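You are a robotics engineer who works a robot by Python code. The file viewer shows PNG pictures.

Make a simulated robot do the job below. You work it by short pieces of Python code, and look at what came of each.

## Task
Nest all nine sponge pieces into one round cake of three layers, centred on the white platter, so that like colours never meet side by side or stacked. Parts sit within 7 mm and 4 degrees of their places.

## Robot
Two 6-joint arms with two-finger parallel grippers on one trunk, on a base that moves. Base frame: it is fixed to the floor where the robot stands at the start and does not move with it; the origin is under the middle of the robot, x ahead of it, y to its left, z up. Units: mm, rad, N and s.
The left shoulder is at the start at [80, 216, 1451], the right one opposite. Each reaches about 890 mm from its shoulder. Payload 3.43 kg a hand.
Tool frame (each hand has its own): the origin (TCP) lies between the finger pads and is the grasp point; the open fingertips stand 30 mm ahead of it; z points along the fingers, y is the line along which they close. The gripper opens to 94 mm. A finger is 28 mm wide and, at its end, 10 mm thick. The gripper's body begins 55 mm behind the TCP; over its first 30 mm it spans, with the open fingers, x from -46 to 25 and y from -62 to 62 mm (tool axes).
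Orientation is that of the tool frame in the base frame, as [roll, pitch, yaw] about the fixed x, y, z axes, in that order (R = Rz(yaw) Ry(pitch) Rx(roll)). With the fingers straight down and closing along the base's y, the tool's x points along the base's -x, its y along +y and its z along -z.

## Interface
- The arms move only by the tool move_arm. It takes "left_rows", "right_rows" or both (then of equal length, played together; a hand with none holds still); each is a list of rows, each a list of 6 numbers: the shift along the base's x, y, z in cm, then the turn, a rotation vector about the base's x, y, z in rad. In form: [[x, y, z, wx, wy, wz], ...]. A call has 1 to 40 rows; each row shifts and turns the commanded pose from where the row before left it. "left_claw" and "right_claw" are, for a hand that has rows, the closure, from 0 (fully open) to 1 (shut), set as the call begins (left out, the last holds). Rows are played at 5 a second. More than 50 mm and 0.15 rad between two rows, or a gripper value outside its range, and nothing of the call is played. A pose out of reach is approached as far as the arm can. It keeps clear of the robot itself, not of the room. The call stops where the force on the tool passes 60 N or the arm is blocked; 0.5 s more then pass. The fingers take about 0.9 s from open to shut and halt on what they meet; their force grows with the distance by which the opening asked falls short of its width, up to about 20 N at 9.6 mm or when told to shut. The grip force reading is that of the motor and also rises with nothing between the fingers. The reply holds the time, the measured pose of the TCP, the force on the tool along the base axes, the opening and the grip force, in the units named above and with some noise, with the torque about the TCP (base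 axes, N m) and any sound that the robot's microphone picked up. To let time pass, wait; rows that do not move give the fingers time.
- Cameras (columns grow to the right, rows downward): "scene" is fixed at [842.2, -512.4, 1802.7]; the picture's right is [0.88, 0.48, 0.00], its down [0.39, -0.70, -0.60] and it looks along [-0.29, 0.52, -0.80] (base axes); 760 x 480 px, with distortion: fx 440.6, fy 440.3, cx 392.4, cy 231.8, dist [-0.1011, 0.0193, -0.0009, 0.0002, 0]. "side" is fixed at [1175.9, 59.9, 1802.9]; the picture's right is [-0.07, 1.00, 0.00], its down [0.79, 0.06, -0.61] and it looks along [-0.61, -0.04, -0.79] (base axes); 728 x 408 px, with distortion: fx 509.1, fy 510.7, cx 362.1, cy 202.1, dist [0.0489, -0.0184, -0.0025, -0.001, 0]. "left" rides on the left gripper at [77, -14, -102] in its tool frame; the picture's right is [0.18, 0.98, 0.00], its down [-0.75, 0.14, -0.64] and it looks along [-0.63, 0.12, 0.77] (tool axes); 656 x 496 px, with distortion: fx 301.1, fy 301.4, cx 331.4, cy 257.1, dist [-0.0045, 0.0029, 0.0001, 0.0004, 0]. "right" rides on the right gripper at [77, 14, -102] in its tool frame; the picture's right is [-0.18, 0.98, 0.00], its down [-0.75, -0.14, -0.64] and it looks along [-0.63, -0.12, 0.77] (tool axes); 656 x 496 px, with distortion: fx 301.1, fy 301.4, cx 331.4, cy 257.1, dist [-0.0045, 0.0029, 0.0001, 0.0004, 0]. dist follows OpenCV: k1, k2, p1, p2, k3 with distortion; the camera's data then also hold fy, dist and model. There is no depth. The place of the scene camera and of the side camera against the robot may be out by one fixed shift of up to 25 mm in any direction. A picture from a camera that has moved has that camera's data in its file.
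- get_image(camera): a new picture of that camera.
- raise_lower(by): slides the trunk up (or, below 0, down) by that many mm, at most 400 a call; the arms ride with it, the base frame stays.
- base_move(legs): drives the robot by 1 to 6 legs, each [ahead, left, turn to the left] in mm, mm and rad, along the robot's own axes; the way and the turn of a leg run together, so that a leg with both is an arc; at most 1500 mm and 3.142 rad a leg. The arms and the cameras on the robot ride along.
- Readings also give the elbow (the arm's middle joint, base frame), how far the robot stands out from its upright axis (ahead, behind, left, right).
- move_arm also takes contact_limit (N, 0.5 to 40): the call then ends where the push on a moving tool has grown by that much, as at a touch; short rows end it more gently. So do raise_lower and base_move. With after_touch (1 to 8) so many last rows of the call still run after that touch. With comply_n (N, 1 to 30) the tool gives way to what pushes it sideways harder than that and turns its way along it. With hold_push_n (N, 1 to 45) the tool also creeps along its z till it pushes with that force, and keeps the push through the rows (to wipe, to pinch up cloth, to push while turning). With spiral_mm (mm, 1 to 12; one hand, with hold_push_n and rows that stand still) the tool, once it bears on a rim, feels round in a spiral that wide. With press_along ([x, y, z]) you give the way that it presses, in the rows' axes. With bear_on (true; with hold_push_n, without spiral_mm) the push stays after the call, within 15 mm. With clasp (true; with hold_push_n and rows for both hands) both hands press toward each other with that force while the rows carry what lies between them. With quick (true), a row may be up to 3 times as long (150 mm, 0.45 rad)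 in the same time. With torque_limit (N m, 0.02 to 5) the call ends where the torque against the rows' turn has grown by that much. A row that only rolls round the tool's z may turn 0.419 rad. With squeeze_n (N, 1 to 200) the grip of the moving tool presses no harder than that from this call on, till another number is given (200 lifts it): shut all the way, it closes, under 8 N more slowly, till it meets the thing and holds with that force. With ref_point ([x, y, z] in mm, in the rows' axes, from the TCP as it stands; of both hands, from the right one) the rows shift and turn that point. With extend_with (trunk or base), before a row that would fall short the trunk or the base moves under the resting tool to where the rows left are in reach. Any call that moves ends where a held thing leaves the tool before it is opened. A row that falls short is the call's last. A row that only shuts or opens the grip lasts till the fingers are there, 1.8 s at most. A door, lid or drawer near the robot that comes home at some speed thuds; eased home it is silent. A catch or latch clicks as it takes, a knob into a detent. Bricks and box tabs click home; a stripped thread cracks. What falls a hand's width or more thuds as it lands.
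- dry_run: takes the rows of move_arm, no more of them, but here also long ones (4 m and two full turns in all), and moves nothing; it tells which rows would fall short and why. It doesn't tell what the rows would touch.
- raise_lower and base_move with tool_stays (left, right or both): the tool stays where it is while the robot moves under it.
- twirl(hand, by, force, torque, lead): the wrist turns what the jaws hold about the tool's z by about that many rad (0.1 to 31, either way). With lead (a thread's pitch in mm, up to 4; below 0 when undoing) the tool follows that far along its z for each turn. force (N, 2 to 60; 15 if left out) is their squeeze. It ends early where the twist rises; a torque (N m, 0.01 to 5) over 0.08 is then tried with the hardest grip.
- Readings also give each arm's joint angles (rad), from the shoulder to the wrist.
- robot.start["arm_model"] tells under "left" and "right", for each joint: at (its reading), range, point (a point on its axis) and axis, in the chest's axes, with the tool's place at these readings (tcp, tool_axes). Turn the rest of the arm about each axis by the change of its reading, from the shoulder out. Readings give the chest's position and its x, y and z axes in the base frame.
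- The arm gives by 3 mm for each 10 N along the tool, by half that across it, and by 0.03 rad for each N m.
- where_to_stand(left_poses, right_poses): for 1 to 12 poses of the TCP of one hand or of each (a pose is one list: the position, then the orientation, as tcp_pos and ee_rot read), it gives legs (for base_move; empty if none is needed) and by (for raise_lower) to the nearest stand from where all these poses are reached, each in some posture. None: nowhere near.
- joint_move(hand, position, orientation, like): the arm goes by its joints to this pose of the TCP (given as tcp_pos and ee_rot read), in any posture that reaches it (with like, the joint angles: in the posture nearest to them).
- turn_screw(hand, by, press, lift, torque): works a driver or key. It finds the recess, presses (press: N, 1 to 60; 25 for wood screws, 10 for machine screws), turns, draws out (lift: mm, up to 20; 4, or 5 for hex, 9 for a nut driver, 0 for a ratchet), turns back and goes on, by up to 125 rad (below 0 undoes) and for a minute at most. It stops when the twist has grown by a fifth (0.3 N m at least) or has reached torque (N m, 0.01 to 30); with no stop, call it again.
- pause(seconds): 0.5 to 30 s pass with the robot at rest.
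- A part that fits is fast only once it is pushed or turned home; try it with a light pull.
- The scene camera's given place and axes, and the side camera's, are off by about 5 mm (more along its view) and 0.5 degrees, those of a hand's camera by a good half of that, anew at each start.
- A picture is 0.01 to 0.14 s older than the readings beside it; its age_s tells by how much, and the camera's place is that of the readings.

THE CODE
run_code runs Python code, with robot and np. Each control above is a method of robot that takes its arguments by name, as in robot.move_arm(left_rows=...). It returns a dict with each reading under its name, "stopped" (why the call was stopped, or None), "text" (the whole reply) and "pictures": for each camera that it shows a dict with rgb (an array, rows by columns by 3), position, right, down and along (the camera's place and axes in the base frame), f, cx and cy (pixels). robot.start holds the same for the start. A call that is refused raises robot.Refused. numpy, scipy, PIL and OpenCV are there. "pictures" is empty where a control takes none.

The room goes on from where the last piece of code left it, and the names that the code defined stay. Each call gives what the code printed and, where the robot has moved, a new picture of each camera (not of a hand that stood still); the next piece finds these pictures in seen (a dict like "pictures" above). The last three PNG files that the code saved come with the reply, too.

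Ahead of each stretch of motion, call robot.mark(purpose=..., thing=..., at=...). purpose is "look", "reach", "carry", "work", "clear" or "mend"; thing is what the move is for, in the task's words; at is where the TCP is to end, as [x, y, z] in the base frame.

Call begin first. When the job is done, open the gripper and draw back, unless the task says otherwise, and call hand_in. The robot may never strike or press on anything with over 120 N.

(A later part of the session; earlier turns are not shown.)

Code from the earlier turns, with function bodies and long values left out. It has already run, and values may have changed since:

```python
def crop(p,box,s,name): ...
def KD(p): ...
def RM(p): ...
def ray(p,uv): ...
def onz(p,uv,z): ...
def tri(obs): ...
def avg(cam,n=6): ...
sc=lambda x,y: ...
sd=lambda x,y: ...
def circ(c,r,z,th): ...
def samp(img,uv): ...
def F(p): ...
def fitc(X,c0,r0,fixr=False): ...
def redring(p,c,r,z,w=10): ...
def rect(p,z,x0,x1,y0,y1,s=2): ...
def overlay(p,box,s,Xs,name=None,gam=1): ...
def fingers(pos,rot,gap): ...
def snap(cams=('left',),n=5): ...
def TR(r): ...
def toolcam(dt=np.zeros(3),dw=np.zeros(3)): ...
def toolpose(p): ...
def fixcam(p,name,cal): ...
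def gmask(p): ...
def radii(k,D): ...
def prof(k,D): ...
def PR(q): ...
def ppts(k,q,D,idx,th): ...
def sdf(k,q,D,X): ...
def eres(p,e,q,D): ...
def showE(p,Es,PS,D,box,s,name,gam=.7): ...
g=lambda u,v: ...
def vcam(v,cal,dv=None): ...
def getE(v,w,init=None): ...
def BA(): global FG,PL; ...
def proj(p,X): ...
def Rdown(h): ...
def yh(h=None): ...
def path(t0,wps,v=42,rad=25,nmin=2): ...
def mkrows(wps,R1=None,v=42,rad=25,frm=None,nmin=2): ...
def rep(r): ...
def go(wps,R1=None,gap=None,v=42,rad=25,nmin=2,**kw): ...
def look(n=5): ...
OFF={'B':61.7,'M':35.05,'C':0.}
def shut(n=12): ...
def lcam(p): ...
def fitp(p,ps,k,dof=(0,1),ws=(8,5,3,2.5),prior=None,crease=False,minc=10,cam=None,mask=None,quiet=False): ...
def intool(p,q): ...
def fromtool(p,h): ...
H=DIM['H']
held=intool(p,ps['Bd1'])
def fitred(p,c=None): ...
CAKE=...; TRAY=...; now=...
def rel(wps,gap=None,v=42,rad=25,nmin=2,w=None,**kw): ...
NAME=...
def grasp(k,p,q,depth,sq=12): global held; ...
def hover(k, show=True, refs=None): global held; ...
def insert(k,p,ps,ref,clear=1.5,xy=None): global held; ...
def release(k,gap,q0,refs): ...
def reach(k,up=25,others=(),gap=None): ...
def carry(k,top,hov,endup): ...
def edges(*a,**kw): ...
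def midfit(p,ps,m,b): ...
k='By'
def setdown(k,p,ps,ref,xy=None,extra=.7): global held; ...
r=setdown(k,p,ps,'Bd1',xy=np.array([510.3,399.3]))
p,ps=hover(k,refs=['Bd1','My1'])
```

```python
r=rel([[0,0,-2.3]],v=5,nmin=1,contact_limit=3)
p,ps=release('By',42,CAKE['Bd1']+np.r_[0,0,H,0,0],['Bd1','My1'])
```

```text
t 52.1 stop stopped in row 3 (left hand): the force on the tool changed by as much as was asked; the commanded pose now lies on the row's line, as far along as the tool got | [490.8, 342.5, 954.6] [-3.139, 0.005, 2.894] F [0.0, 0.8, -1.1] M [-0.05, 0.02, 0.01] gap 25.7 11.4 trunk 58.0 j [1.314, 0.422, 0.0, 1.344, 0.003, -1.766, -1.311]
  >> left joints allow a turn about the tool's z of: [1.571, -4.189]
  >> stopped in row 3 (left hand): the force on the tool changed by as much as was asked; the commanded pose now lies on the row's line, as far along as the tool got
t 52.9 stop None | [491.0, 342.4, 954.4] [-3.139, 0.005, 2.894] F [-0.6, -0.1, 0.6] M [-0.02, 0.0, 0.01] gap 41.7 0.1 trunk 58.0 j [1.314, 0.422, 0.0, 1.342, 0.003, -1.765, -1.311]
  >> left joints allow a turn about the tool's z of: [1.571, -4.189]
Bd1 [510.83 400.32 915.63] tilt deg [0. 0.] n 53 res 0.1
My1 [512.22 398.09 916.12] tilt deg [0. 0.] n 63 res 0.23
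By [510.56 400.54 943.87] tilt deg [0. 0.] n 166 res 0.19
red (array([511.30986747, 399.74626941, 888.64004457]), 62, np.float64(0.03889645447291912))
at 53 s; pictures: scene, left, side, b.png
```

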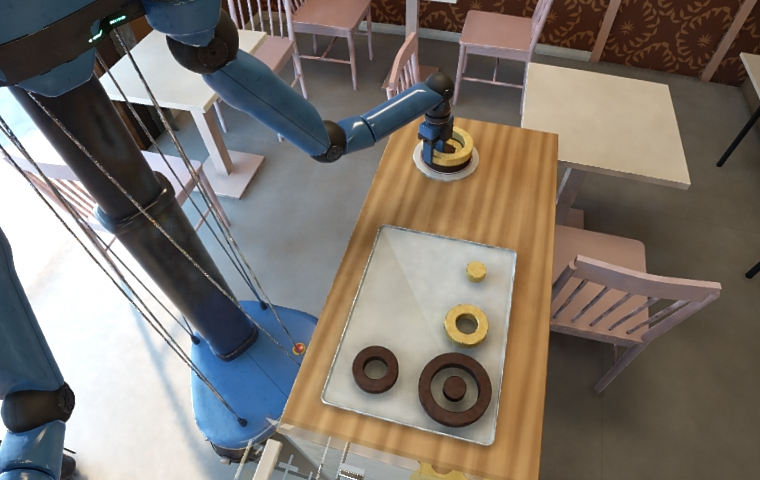

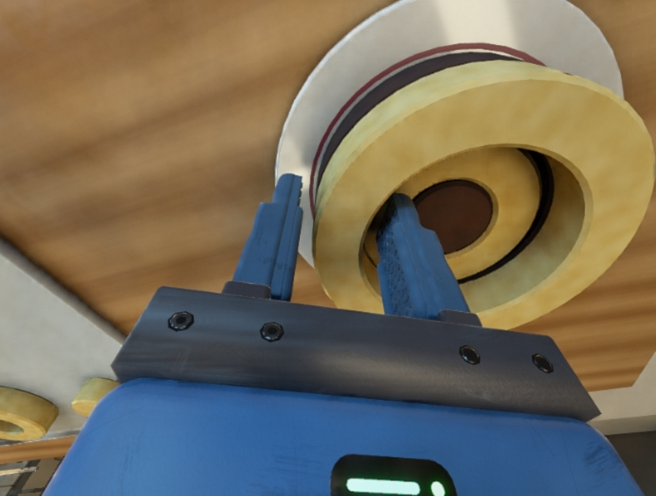

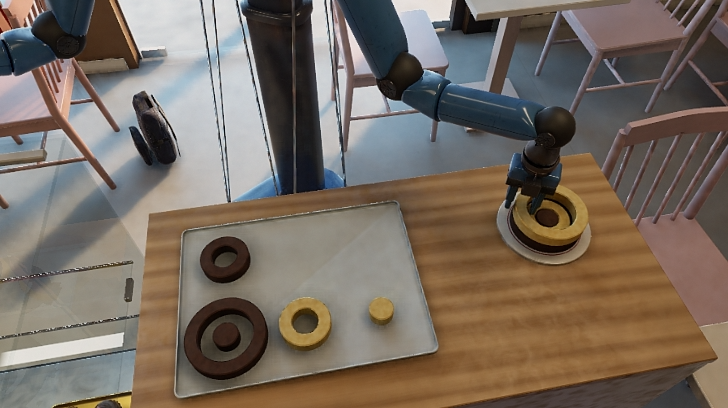

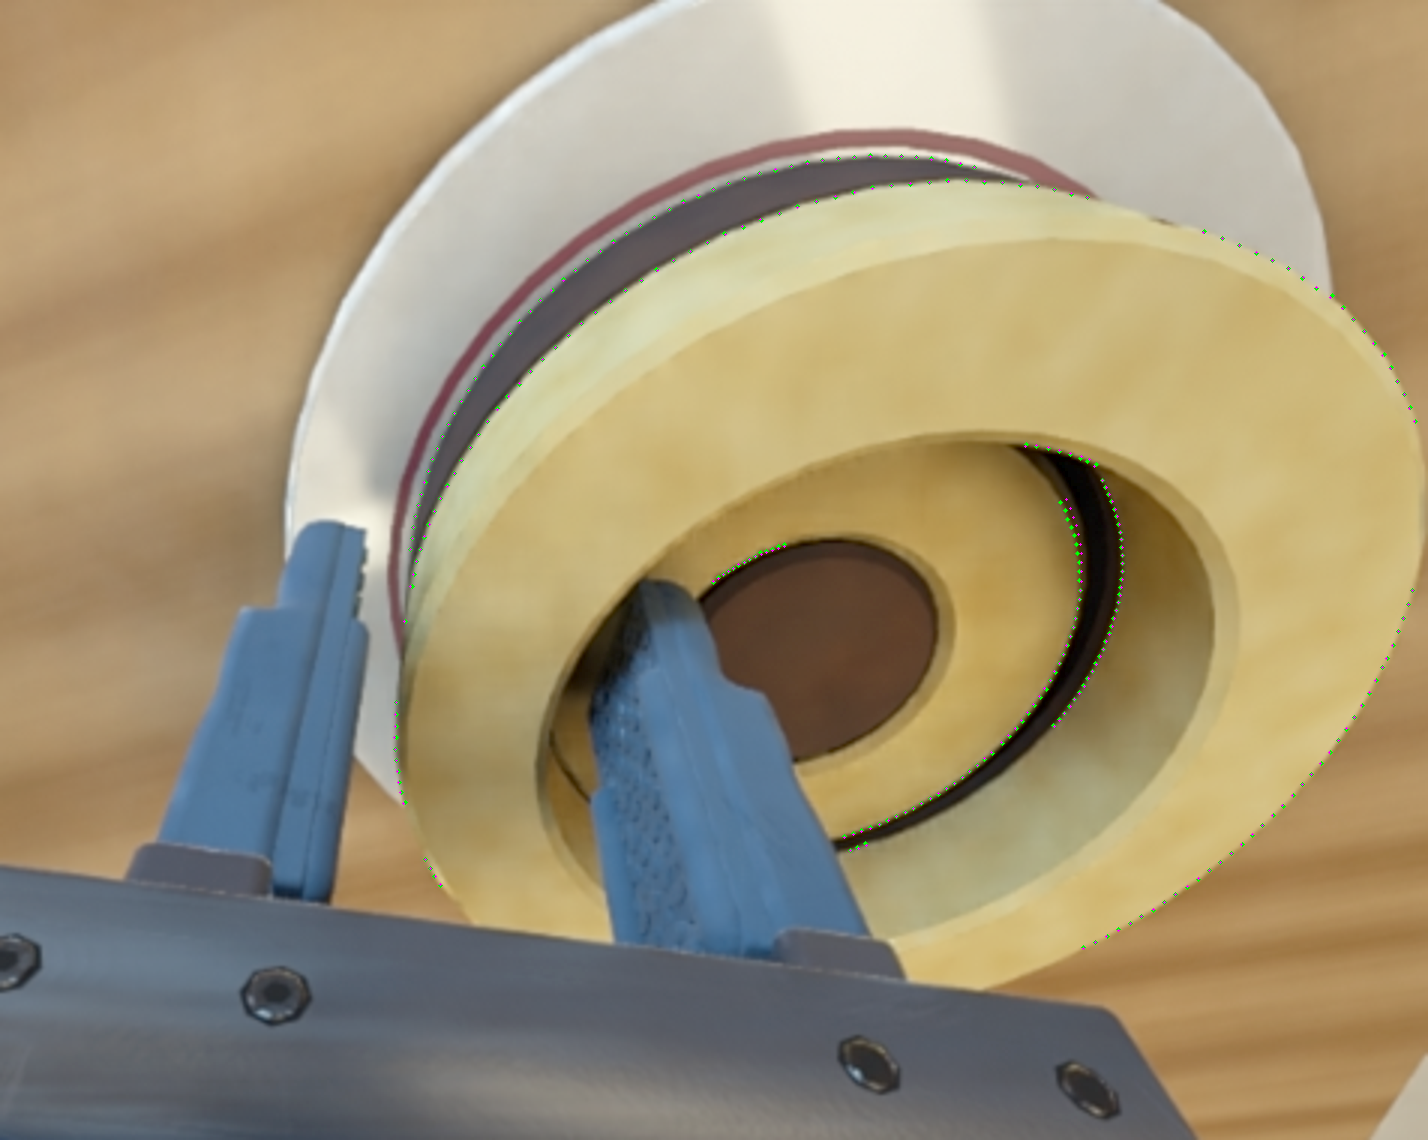

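```python
CAKE['By']=CAKE['Bd1']+np.r_[-.2,.2,H,0,0]
def reach(k,up=25,others=(),gap=None):
    gp=TRAY[k][:3]-OFF[k[0]]*yh(); t,R=now()
    robot.mark(purpose="reach",thing=NAME[k[:2]],at=(gp+[0,0,20 if k[0]!='B' else 12]).round().tolist())
    zt=t[2]+up; u=(gp[:2]-t[:2]);u/=np.linalg.norm(u); b=t[:2]+u*110; b[0]=max(b[0],545+max(0,zt-995)*2)
    W=[t+[0,0,up],np.r_[b,zt]]
    if gp[1]<-150: a=t[:2]+u*330; a[0]=max(a[0],600); W.append(np.r_[a,978])
    W+=[np.r_[gp[:2],968],gp+[0,0,41]]
    rows=mkrows(W,rad=17); dr=robot.dry_run(left_rows=rows)['text']; print(dr); assert 'every row' in dr
    r=rep(robot.move_arm(left_rows=rows,**({} if gap is None else dict(left_claw=1-gap/94)))); assert r['stopped'] is None
    p=look(); ps={kk:v.copy() for kk,v in TRAY.items()}
    E=[fitp(p,ps,kk,(0,1,2)) for kk in (k,)+tuple(others)]; print(toolpose(p)[0],intool(p,ps[k]))
    assert np.linalg.norm(ps[k][:3]-TRAY[k][:3])<4
    return p,ps
k='Md'; p,ps=reach(k,38)
r=grasp(k,p,ps[k],10,12)
if 24<r['left_finger_gap']<29:
    carry(k,CAKE['By'][:3],H+5,11)
    p,ps=hover(k,refs=['By'])
```

```text
every row is in reach
t 57.4 stop None | [646.4, -306.6, 951.5] [-3.141, 0.004, 2.895] F [-0.6, 0.1, 0.1] M [-0.01, -0.01, 0.04] gap 41.7 0.1 trunk 58.0 j [-0.239, 0.271, 0.0, 1.557, 0.0, -1.826, 0.241]
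  >> left joints allow a turn about the tool's z of: [3.142, -2.618]
Md [ 654.32 -273.32  910.91] tilt deg [0. 0.] n 233 res 0.1
[ 646.0206265  -307.14180565  950.91544828] (array([ 0.21211518, 34.83432699, 40.00409457]), array([-2.23928578e-04, -1.69368843e-04, -9.99999961e-01]))
d [ -0.3  -0.2 -20. ]
t 58.7 stop None | [645.9, -306.0, 930.4] [-3.139, 0.004, 2.895] F [-0.1, 0.9, 0.0] M [-0.03, -0.01, -0.02] gap 41.7 0.0 trunk 58.0 j [-0.239, 0.264, 0.0, 1.503, 0.0, -1.765, 0.241]
  >> left joints allow a turn about the tool's z of: [3.142, -2.618]
t 60.2 stop None | [646.1, -305.8, 930.7] [-3.139, 0.004, 2.894] F [-0.3, -1.2, 1.7] M [-0.03, 0.03, -0.02] gap 27.2 11.5 trunk 58.0 j [-0.237, 0.264, 0.0, 1.503, 0.002, -1.765, 0.239]
  >> left joints allow a turn about the tool's z of: [3.142, -2.618]
Md [ 655.55 -272.84  912.2 ] tilt deg [0.07 0.11] n 159 res 0.08
held (array([-0.46112847, 35.00933307, 20.01629324]), array([-0.00514184, -0.00110968, -0.99998616]))
every row is in reach
t 64.8 stop None | [501.1, 366.5, 996.1] [-3.139, 0.004, 2.894] F [-0.5, 0.1, -0.5] M [-0.03, -0.03, -0.04] gap 27.1 11.2 trunk 58.0 j [1.319, 0.52, 0.0, 1.314, 0.002, -1.836, -1.318]
  >> left joints allow a turn about the tool's z of: [1.571, -4.189]
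Md [511.63 400.46 976.89] tilt deg [ 0.22 -0.39] n 157 res 0.12
held (array([-0.29375141, 34.94907034, 20.19277478]), array([ 0.00404976, -0.00637872, -0.99997146]))
By [509.49 400.77 944.33] tilt deg [0. 0.] n 114 res 0.17
tool [502.7 366.7 997.1]
at 65 s; pictures: scene, left, side, a.png, b.png
```

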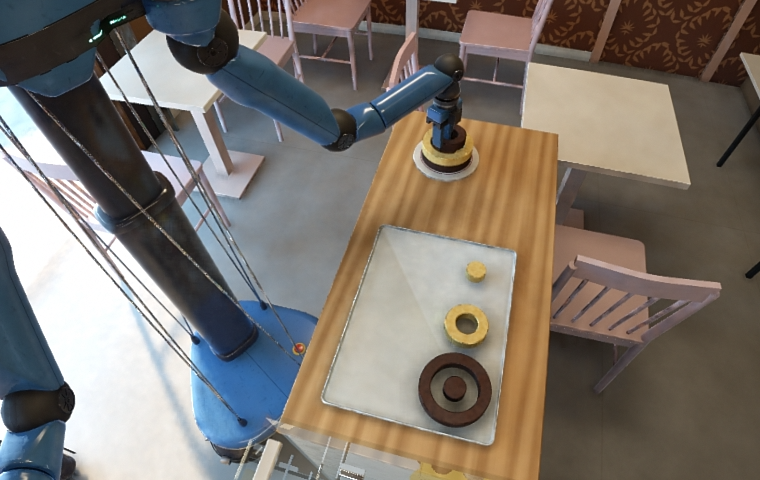

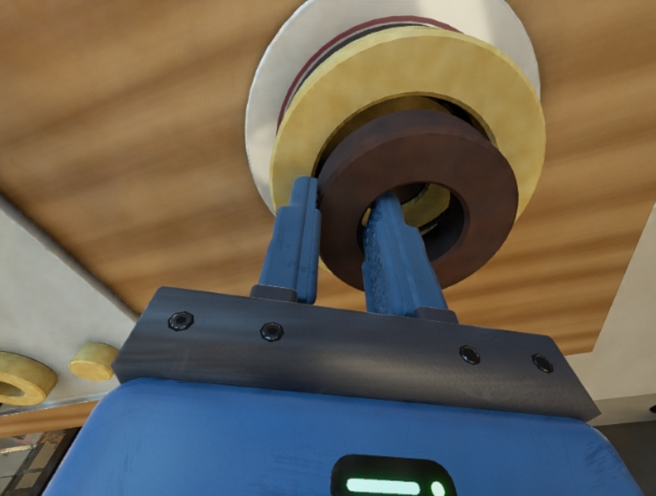

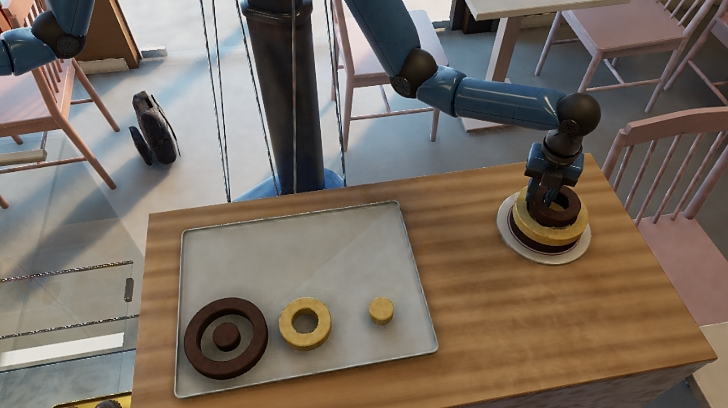

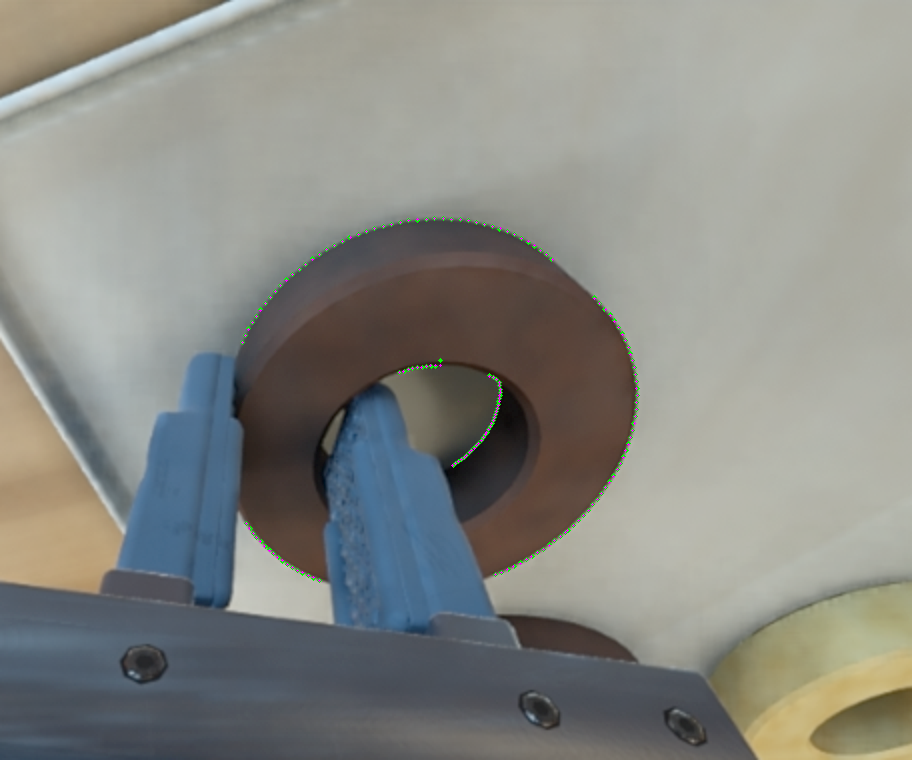

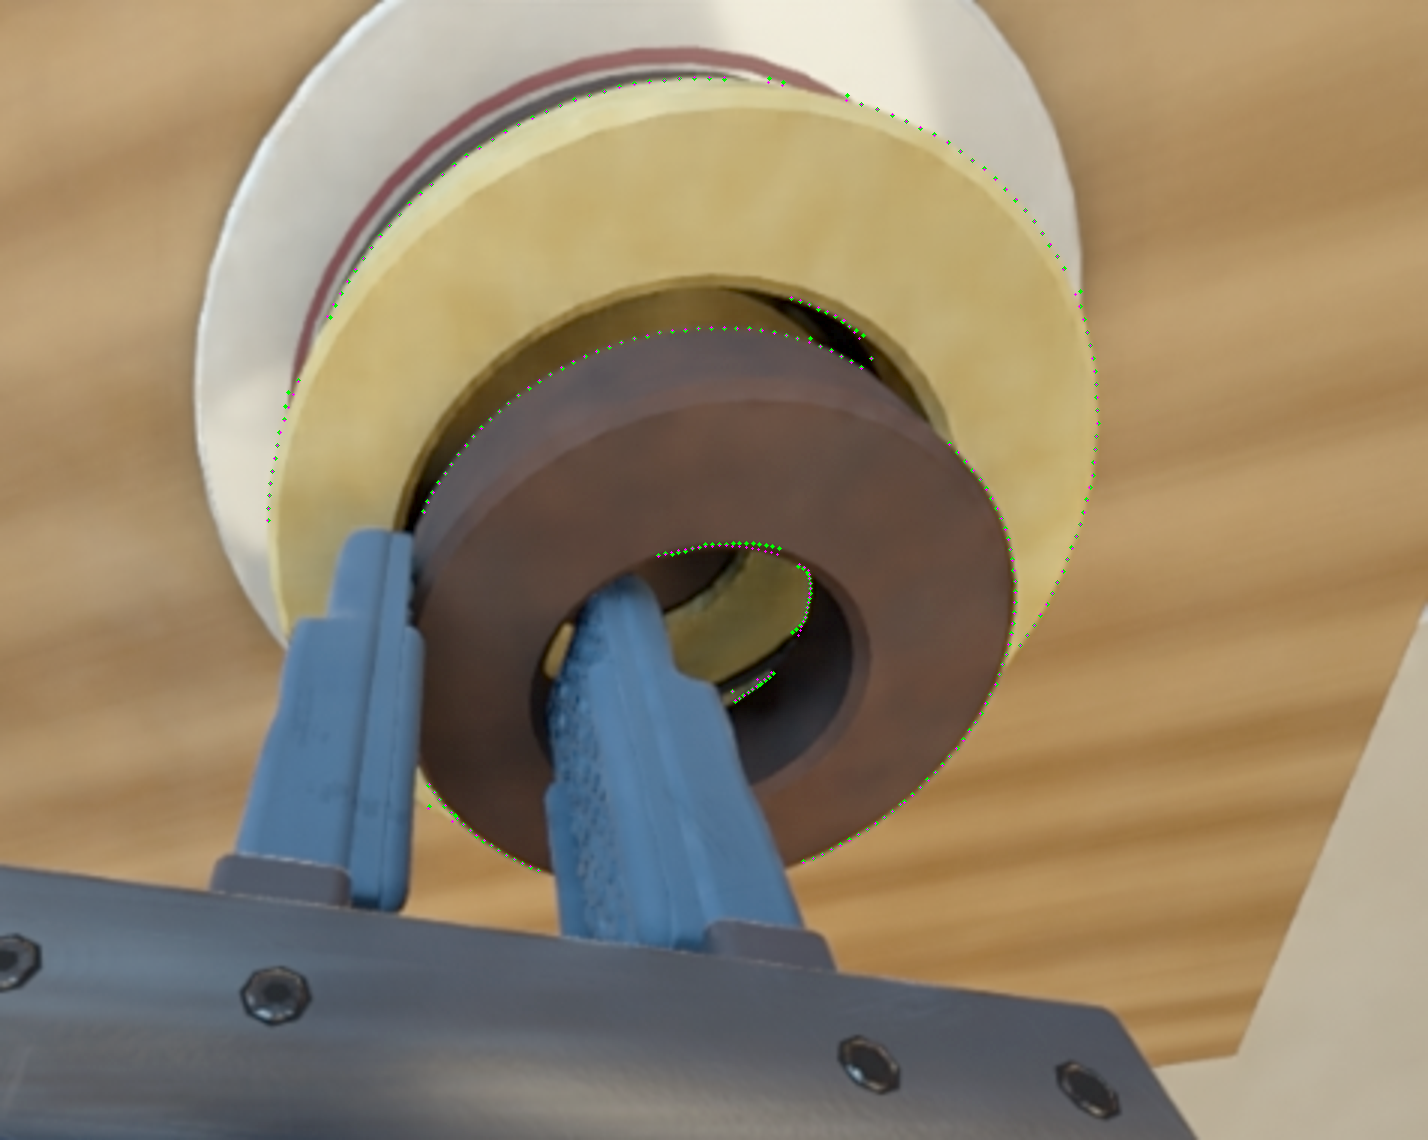

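```python
r=insert(k,p,ps,'By',clear=1.0,xy=ps['By'][:2]+[0.2,0.3])
p,ps=hover(k,refs=['By'])
dd=ps[k][:3]-ps['By'][:3]; print(dd)
if r['stopped'] is None and np.hypot(*dd[:2])<2.5 and dd[2]<15:
    p,ps=release(k,58,CAKE['By'],['By','Bd1'])
```

```text
d [ -2.06   0.55 -21.79]
t 66.6 stop None | [498.3, 366.9, 975.6] [-3.139, 0.004, 2.894] F [0.1, -0.3, -0.9] M [-0.02, 0.01, -0.01] gap 27.1 11.7 trunk 58.0 j [1.323, 0.506, 0.0, 1.272, 0.002, -1.778, -1.321]
  >> left joints allow a turn about the tool's z of: [1.571, -4.189]
Md [507.15 399.09 955.86] tilt deg [-0.36 -0.78] n 95 res 0.12
held (array([ 0.27756119, 35.00351623, 19.96208396]), array([ 0.01253218,  0.00167135, -0.99992007]))
By [508.29 399.8  943.64] tilt deg [0. 0.] n 138 res 0.13
tool [498.8 365.1 975.9]
[-1.13446665 -0.7115559  12.21256294]
t 67.4 stop None | [498.6, 366.9, 975.5] [-3.139, 0.004, 2.894] F [-0.1, 0.3, -0.9] M [-0.01, -0.02, 0.02] gap 58.4 0.0 trunk 58.0 j [1.323, 0.506, 0.0, 1.271, 0.002, -1.778, -1.321]
  >> left joints allow a turn about the tool's z of: [1.571, -4.189]
By [508.31 399.8  943.56] tilt deg [0. 0.] n 142 res 0.19
Bd1 no edges
Md [504.58 396.49 947.81] tilt deg [0. 0.] n 30 res 0.27
red (array([509.12519138, 398.99339007, 888.64031139]), 48, np.float64(0.03755184142501378))
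at 67 s; pictures: scene, left, side, b.png
```

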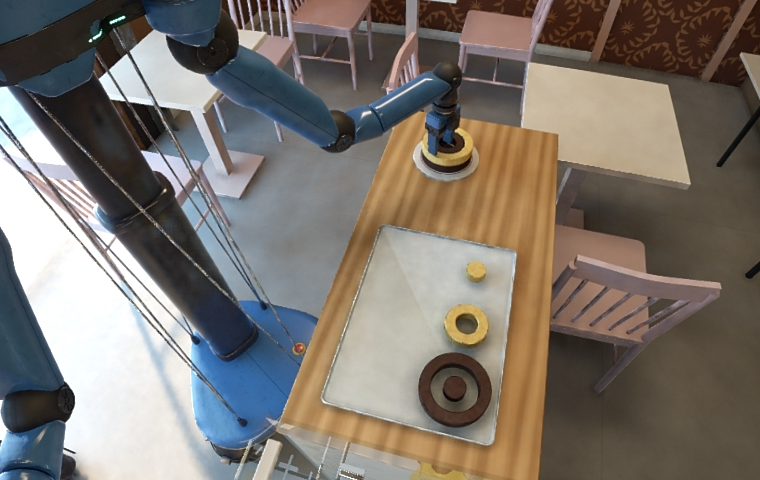

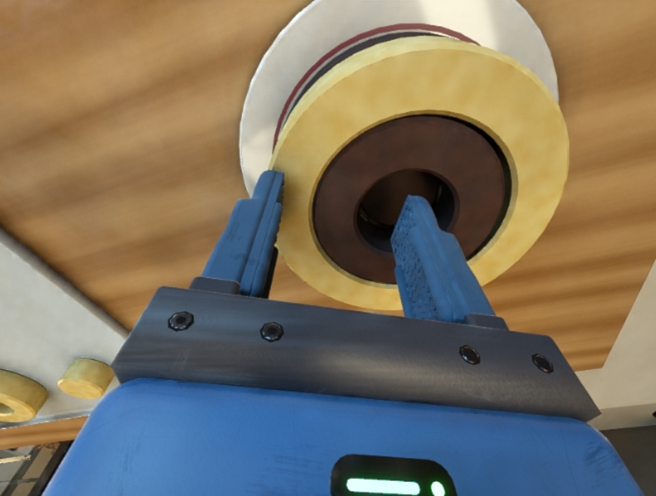

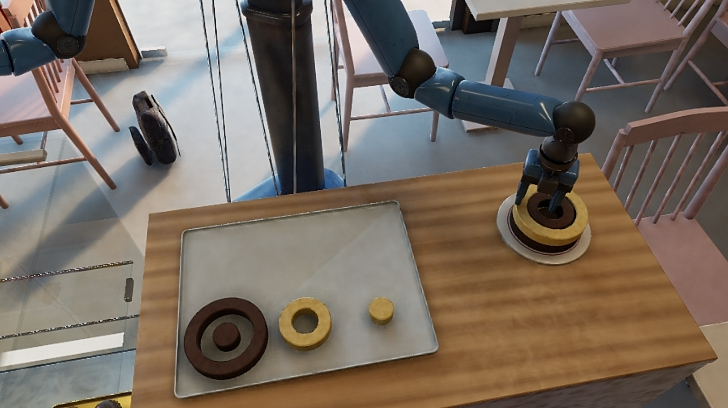

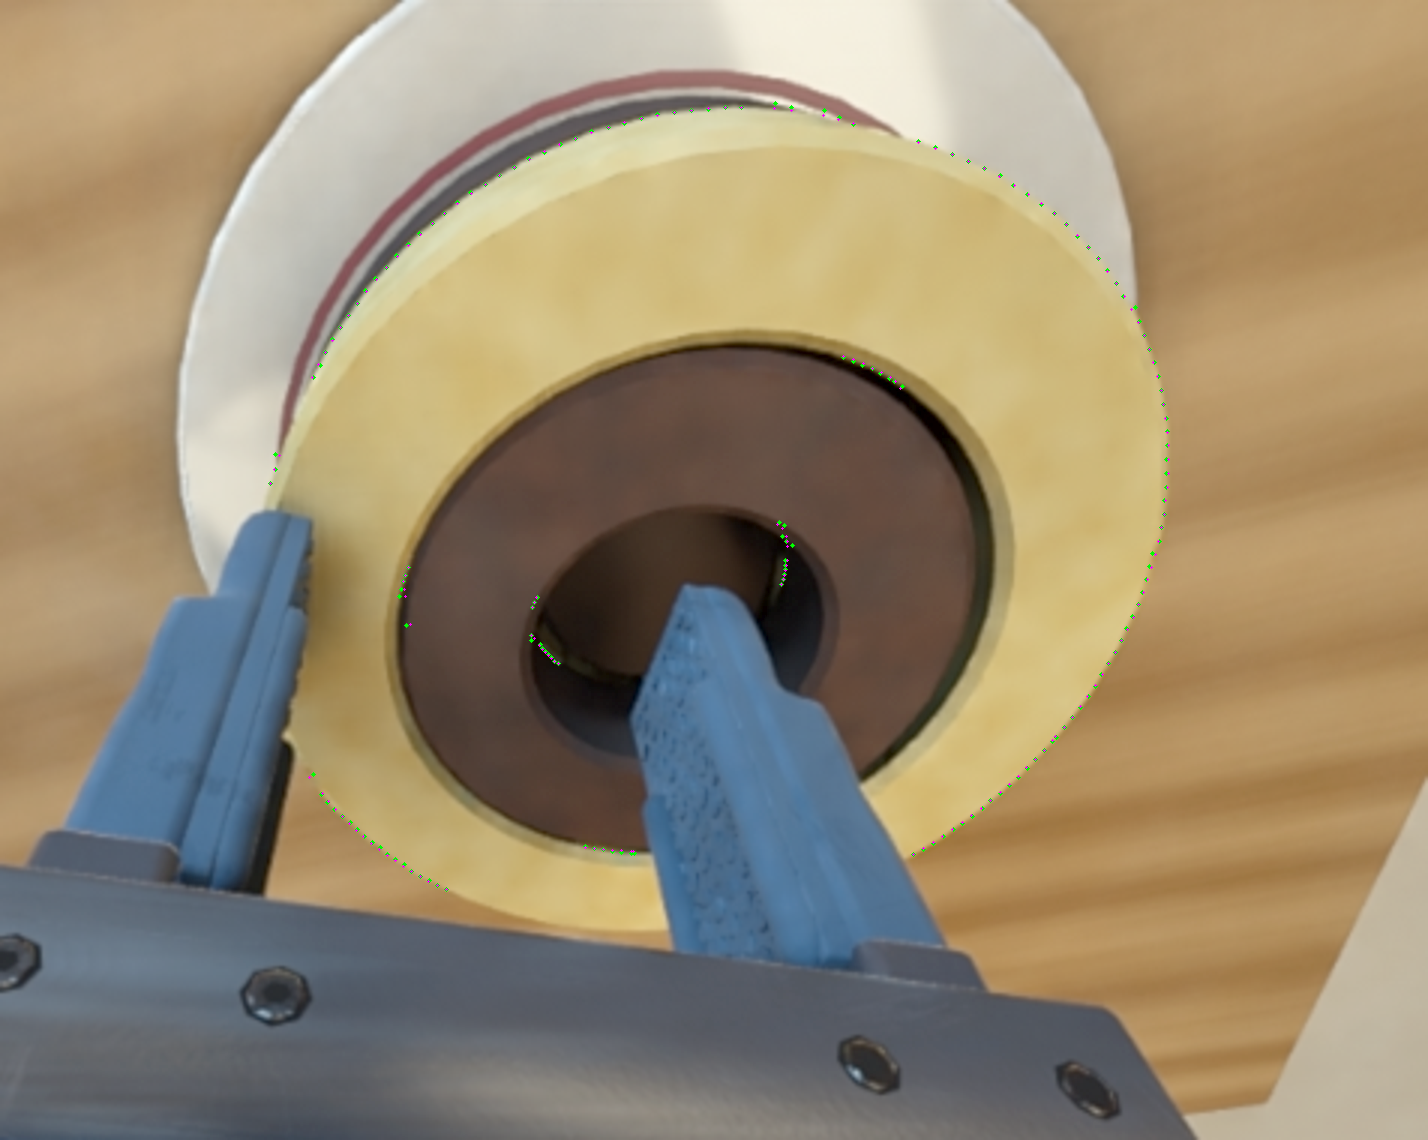

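```python
def holefit(p,q,r0,z,w=1.0,name=None,sign=0):
    pp=lcam(p); c=np.array(q[:2],float); g=np.log(p['sm']+8)
    if 'mask' not in p: p['mask']=gmask(p)
    for it in range(3):
        ds=np.arange(-w-.6,w+.6,.05); U=[]
        for t in np.linspace(0,2*np.pi,90,endpoint=False):
            X=np.c_[c[0]+(r0+ds)*np.cos(t),c[1]+(r0+ds)*np.sin(t),np.full(len(ds),z)]; uv=proj(pp,X)
            if p['mask'][int(uv[0,1]),int(uv[0,0])] or p['mask'][int(uv[-1,1]),int(uv[-1,0])]: continue
            s=samp(g,uv)[:,0]; d=s[20:]-s[:-20]; i=np.argmax(d)
            if 0<i<len(d)-1 and d[i]>.04: U.append(uv[i+10])
        X=onz(pp,U,z); f=fitc(X,c,r0,True); c=f[0]
    print(f,fitc(X,c,r0))
    if name: overlay(pp,(280,100,520,300),5,[X],name,gam=.5)
    return c
X=onz(lcam(p),[(180+x/3-.33,y/3-.33) for x,y in[(700,505),(837,615),(520,650),(600,757),(570,555),(800,540)]],ps['By'][2]); c=fitc(X,X.mean(0),27);print(c)
c=holefit(p,c[0],27,ps['By'][2],name='a.png'); print(c-ps['By'][:2])
```

```text
(array([507.05761876, 397.61765662,  26.3444    ]), np.float64(0.24131932245264487), 6)
(array([508.15693406, 397.99641571]), np.float64(0.12818315456254226), 52) (array([508.165813  , 398.0004741 ,  27.02991731]), np.float64(0.13365863949490553), 52)
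[-0.14962185 -1.80379996]
at 67 s; pictures: a.png
```

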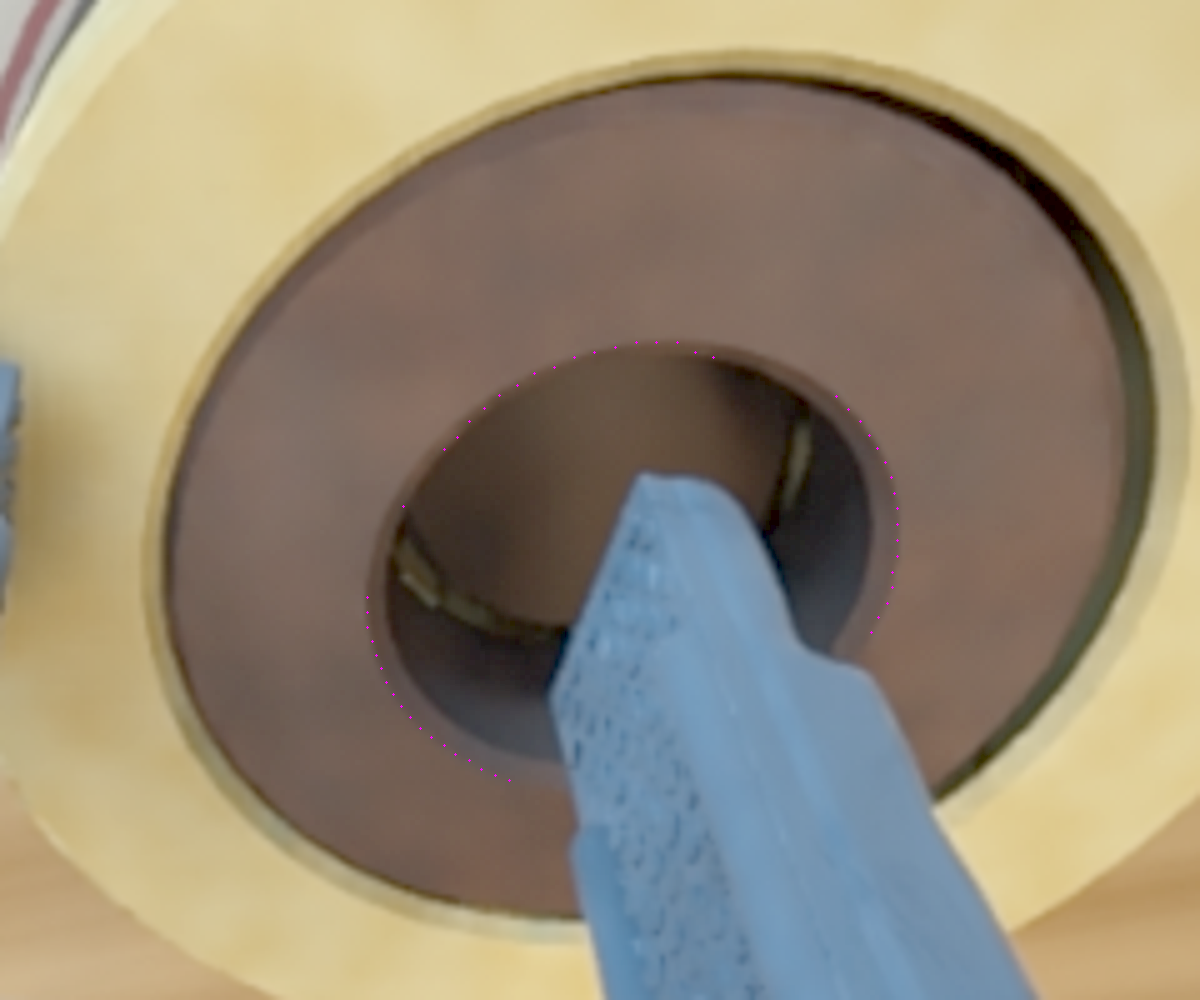

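```python
CAKE['Md']=CAKE['By']+np.r_[-.15,-1.8,0,0,0]
k='Cy'; p,ps=reach(k,20)
r=grasp(k,p,ps[k],9,10)
if 44<r['left_finger_gap']<49:
    carry(k,CAKE['Md'][:3],H+5,11)
    p,ps=hover(k,refs=['By'])
```

```text
every row is in reach
t 70.6 stop None | [747.7, 55.5, 952.3] [-3.139, 0.002, 2.895] F [0.2, 0.6, 0.0] M [0.03, -0.01, 0.02] gap 58.4 0.1 trunk 58.0 j [0.543, 0.485, 0.0, 1.234, 0.002, -1.721, -0.541]
  >> left joints allow a turn about the tool's z of: [2.443, -3.491]
Cy [746.8   54.12 911.54] tilt deg [0. 0.] n 120 res 0.11
[748.29904734  54.61617781 953.05719307] (array([ 1.26953853, -0.74867434, 41.52211849]), array([ 0.00144136, -0.00238474, -0.99999612]))
d [ -1.5  -0.5 -20.5]
t 71.7 stop None | [746.5, 53.6, 932.5] [-3.139, 0.004, 2.894] F [0.2, 0.1, 0.7] M [0.05, 0.03, 0.03] gap 58.4 0.2 trunk 58.0 j [0.541, 0.48, 0.0, 1.176, 0.002, -1.656, -0.539]
  >> left joints allow a turn about the tool's z of: [2.443, -3.491]
t 73.1 stop None | [747.2, 52.7, 931.3] [-3.139, 0.002, 2.894] F [-0.3, -0.9, 0.5] M [0.01, 0.01, 0.0] gap 46.4 10.0 trunk 58.0 j [0.541, 0.482, 0.0, 1.175, 0.002, -1.656, -0.539]
  >> left joints allow a turn about the tool's z of: [2.443, -3.491]
Cy [746.62  53.22 912.21] tilt deg [ 0.38 -0.59] n 80 res 0.1
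held (array([1.08603356e+00, 6.32689434e-03, 2.08379486e+01]), array([ 0.00763698, -0.00980812, -0.99992274]))
every row is in reach
t 76.6 stop None | [509.6, 399.8, 998.0] [-3.139, 0.006, 2.894] F [0.5, -0.1, -0.3] M [-0.04, 0.02, -0.02] gap 46.4 10.1 trunk 58.0 j [1.337, 0.623, 0.0, 1.141, 0.003, -1.765, -1.335]
  >> left joints allow a turn about the tool's z of: [1.571, -4.189]
Cy [505.97 401.42 981.2 ] tilt deg [-4.14 -5.24] n 74 res 0.2
held (array([ 4.76723637,  0.75939503, 16.59754911]), array([ 0.10318012,  0.04676802, -0.99356259]))
By [509.73 400.8  942.99] tilt deg [0. 0.] n 158 res 0.19
tool [510.4 399.5 997.8]
at 77 s; pictures: scene, left, side, a.png, b.png
```

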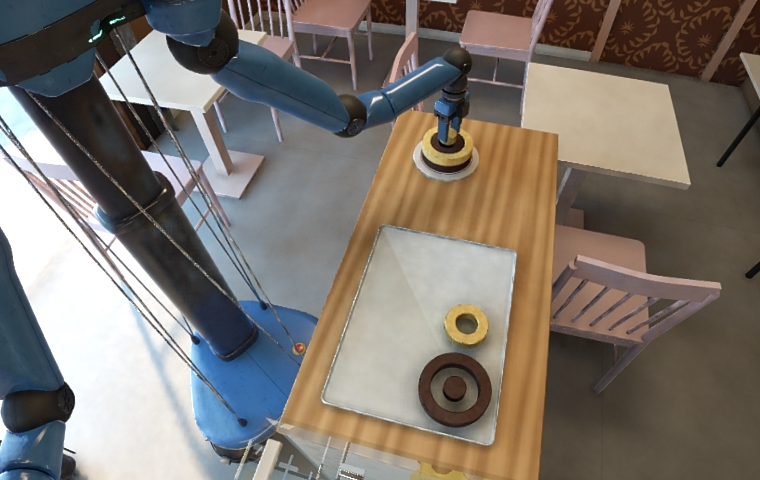

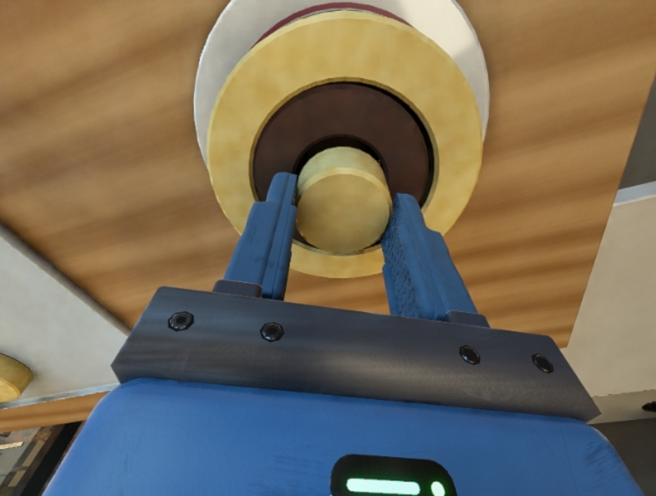

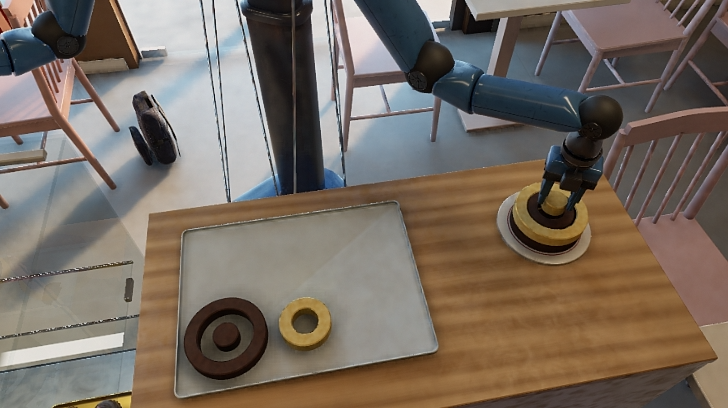

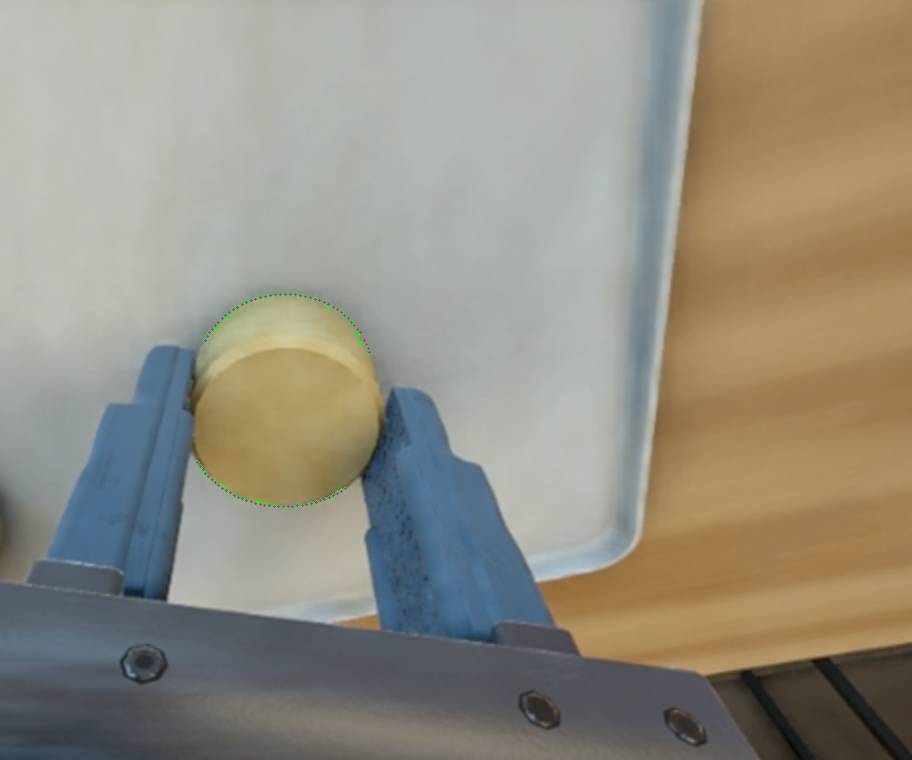

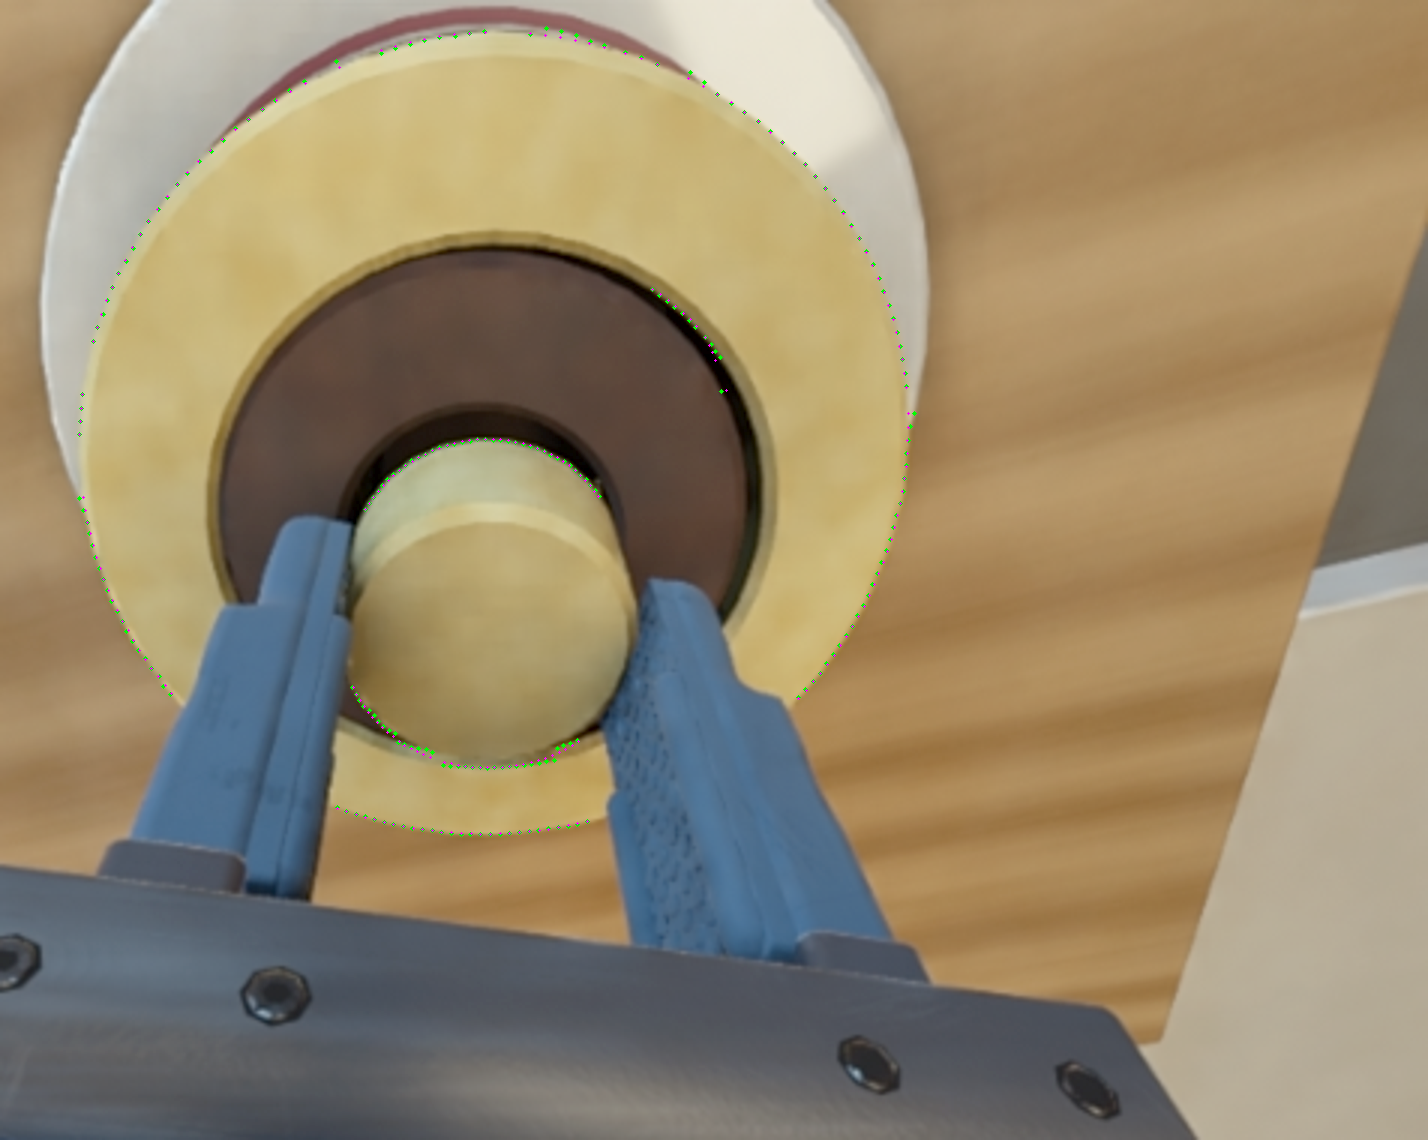

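```python
ps[k]=fromtool(p,held); ps['Md']=ps['By']+np.r_[-.15,-1.8,0,0,0]
c=holefit(p,ps['Md'],27,ps['By'][2]); print(c,ps['Md'],ps[k])
h0=held
r=insert(k,p,ps,'Md',clear=1.2)
p=look(); ps={kk:v.copy() for kk,v in CAKE.items()}; ps[k]=fromtool(p,h0); fitp(p,ps,'By',(0,1,2),ws=(5,3,2.5))
dd=ps[k][:3]-ps['By'][:3]-[-.15,-1.8,0]; print(dd); crop(p,(180,0,656,380),2,'a.png')
if r['stopped'] is None and np.hypot(*dd[:2])<2.5 and dd[2]<14:
    p,ps=release(k,56,CAKE['Md'],['By'])
```

```text
(array([509.44762383, 398.99836988]), np.float64(0.10320597875726989), 23) (array([509.7939645 , 398.93083981,  27.23904439]), np.float64(0.1496664898099347), 23)
[509.44762383 398.99836988] [509.57984067 398.99787744 942.9924259    0.           0.        ] [ 5.09365236e+02  3.99781924e+02  9.76975253e+02  6.09071008e-03
 -1.23842322e-02]
d [-1.000e-02 -8.900e-01 -2.362e+01]
t 78.7 stop None | [509.1, 399.6, 974.0] [-3.141, 0.006, 2.894] F [-0.5, -1.0, 0.5] M [0.03, -0.01, 0.0] gap 46.4 9.9 trunk 58.0 j [1.335, 0.616, 0.0, 1.079, 0.003, -1.696, -1.333]
  >> left joints allow a turn about the tool's z of: [1.571, -4.189]
By [509.19 400.87 943.32] tilt deg [0. 0.] n 144 res 0.22
[-0.33708297 -0.40380749 10.07546514]
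t 80.3 stop None | [509.3, 399.5, 973.9] [-3.141, 0.006, 2.894] F [1.3, 0.1, 1.6] M [-0.05, 0.02, 0.02] gap 56.3 0.1 trunk 58.0 j [1.335, 0.618, 0.0, 1.073, 0.003, -1.691, -1.333]
  >> left joints allow a turn about the tool's z of: [1.571, -4.189]
By [509.25 400.8  943.3 ] tilt deg [0. 0.] n 141 res 0.21
Cy no edges
red (array([509.99916018, 400.08215226, 892.91649766]), 30, np.float64(0.05280324406588477))
at 80 s; pictures: scene, left, side, a.png, b.png
```

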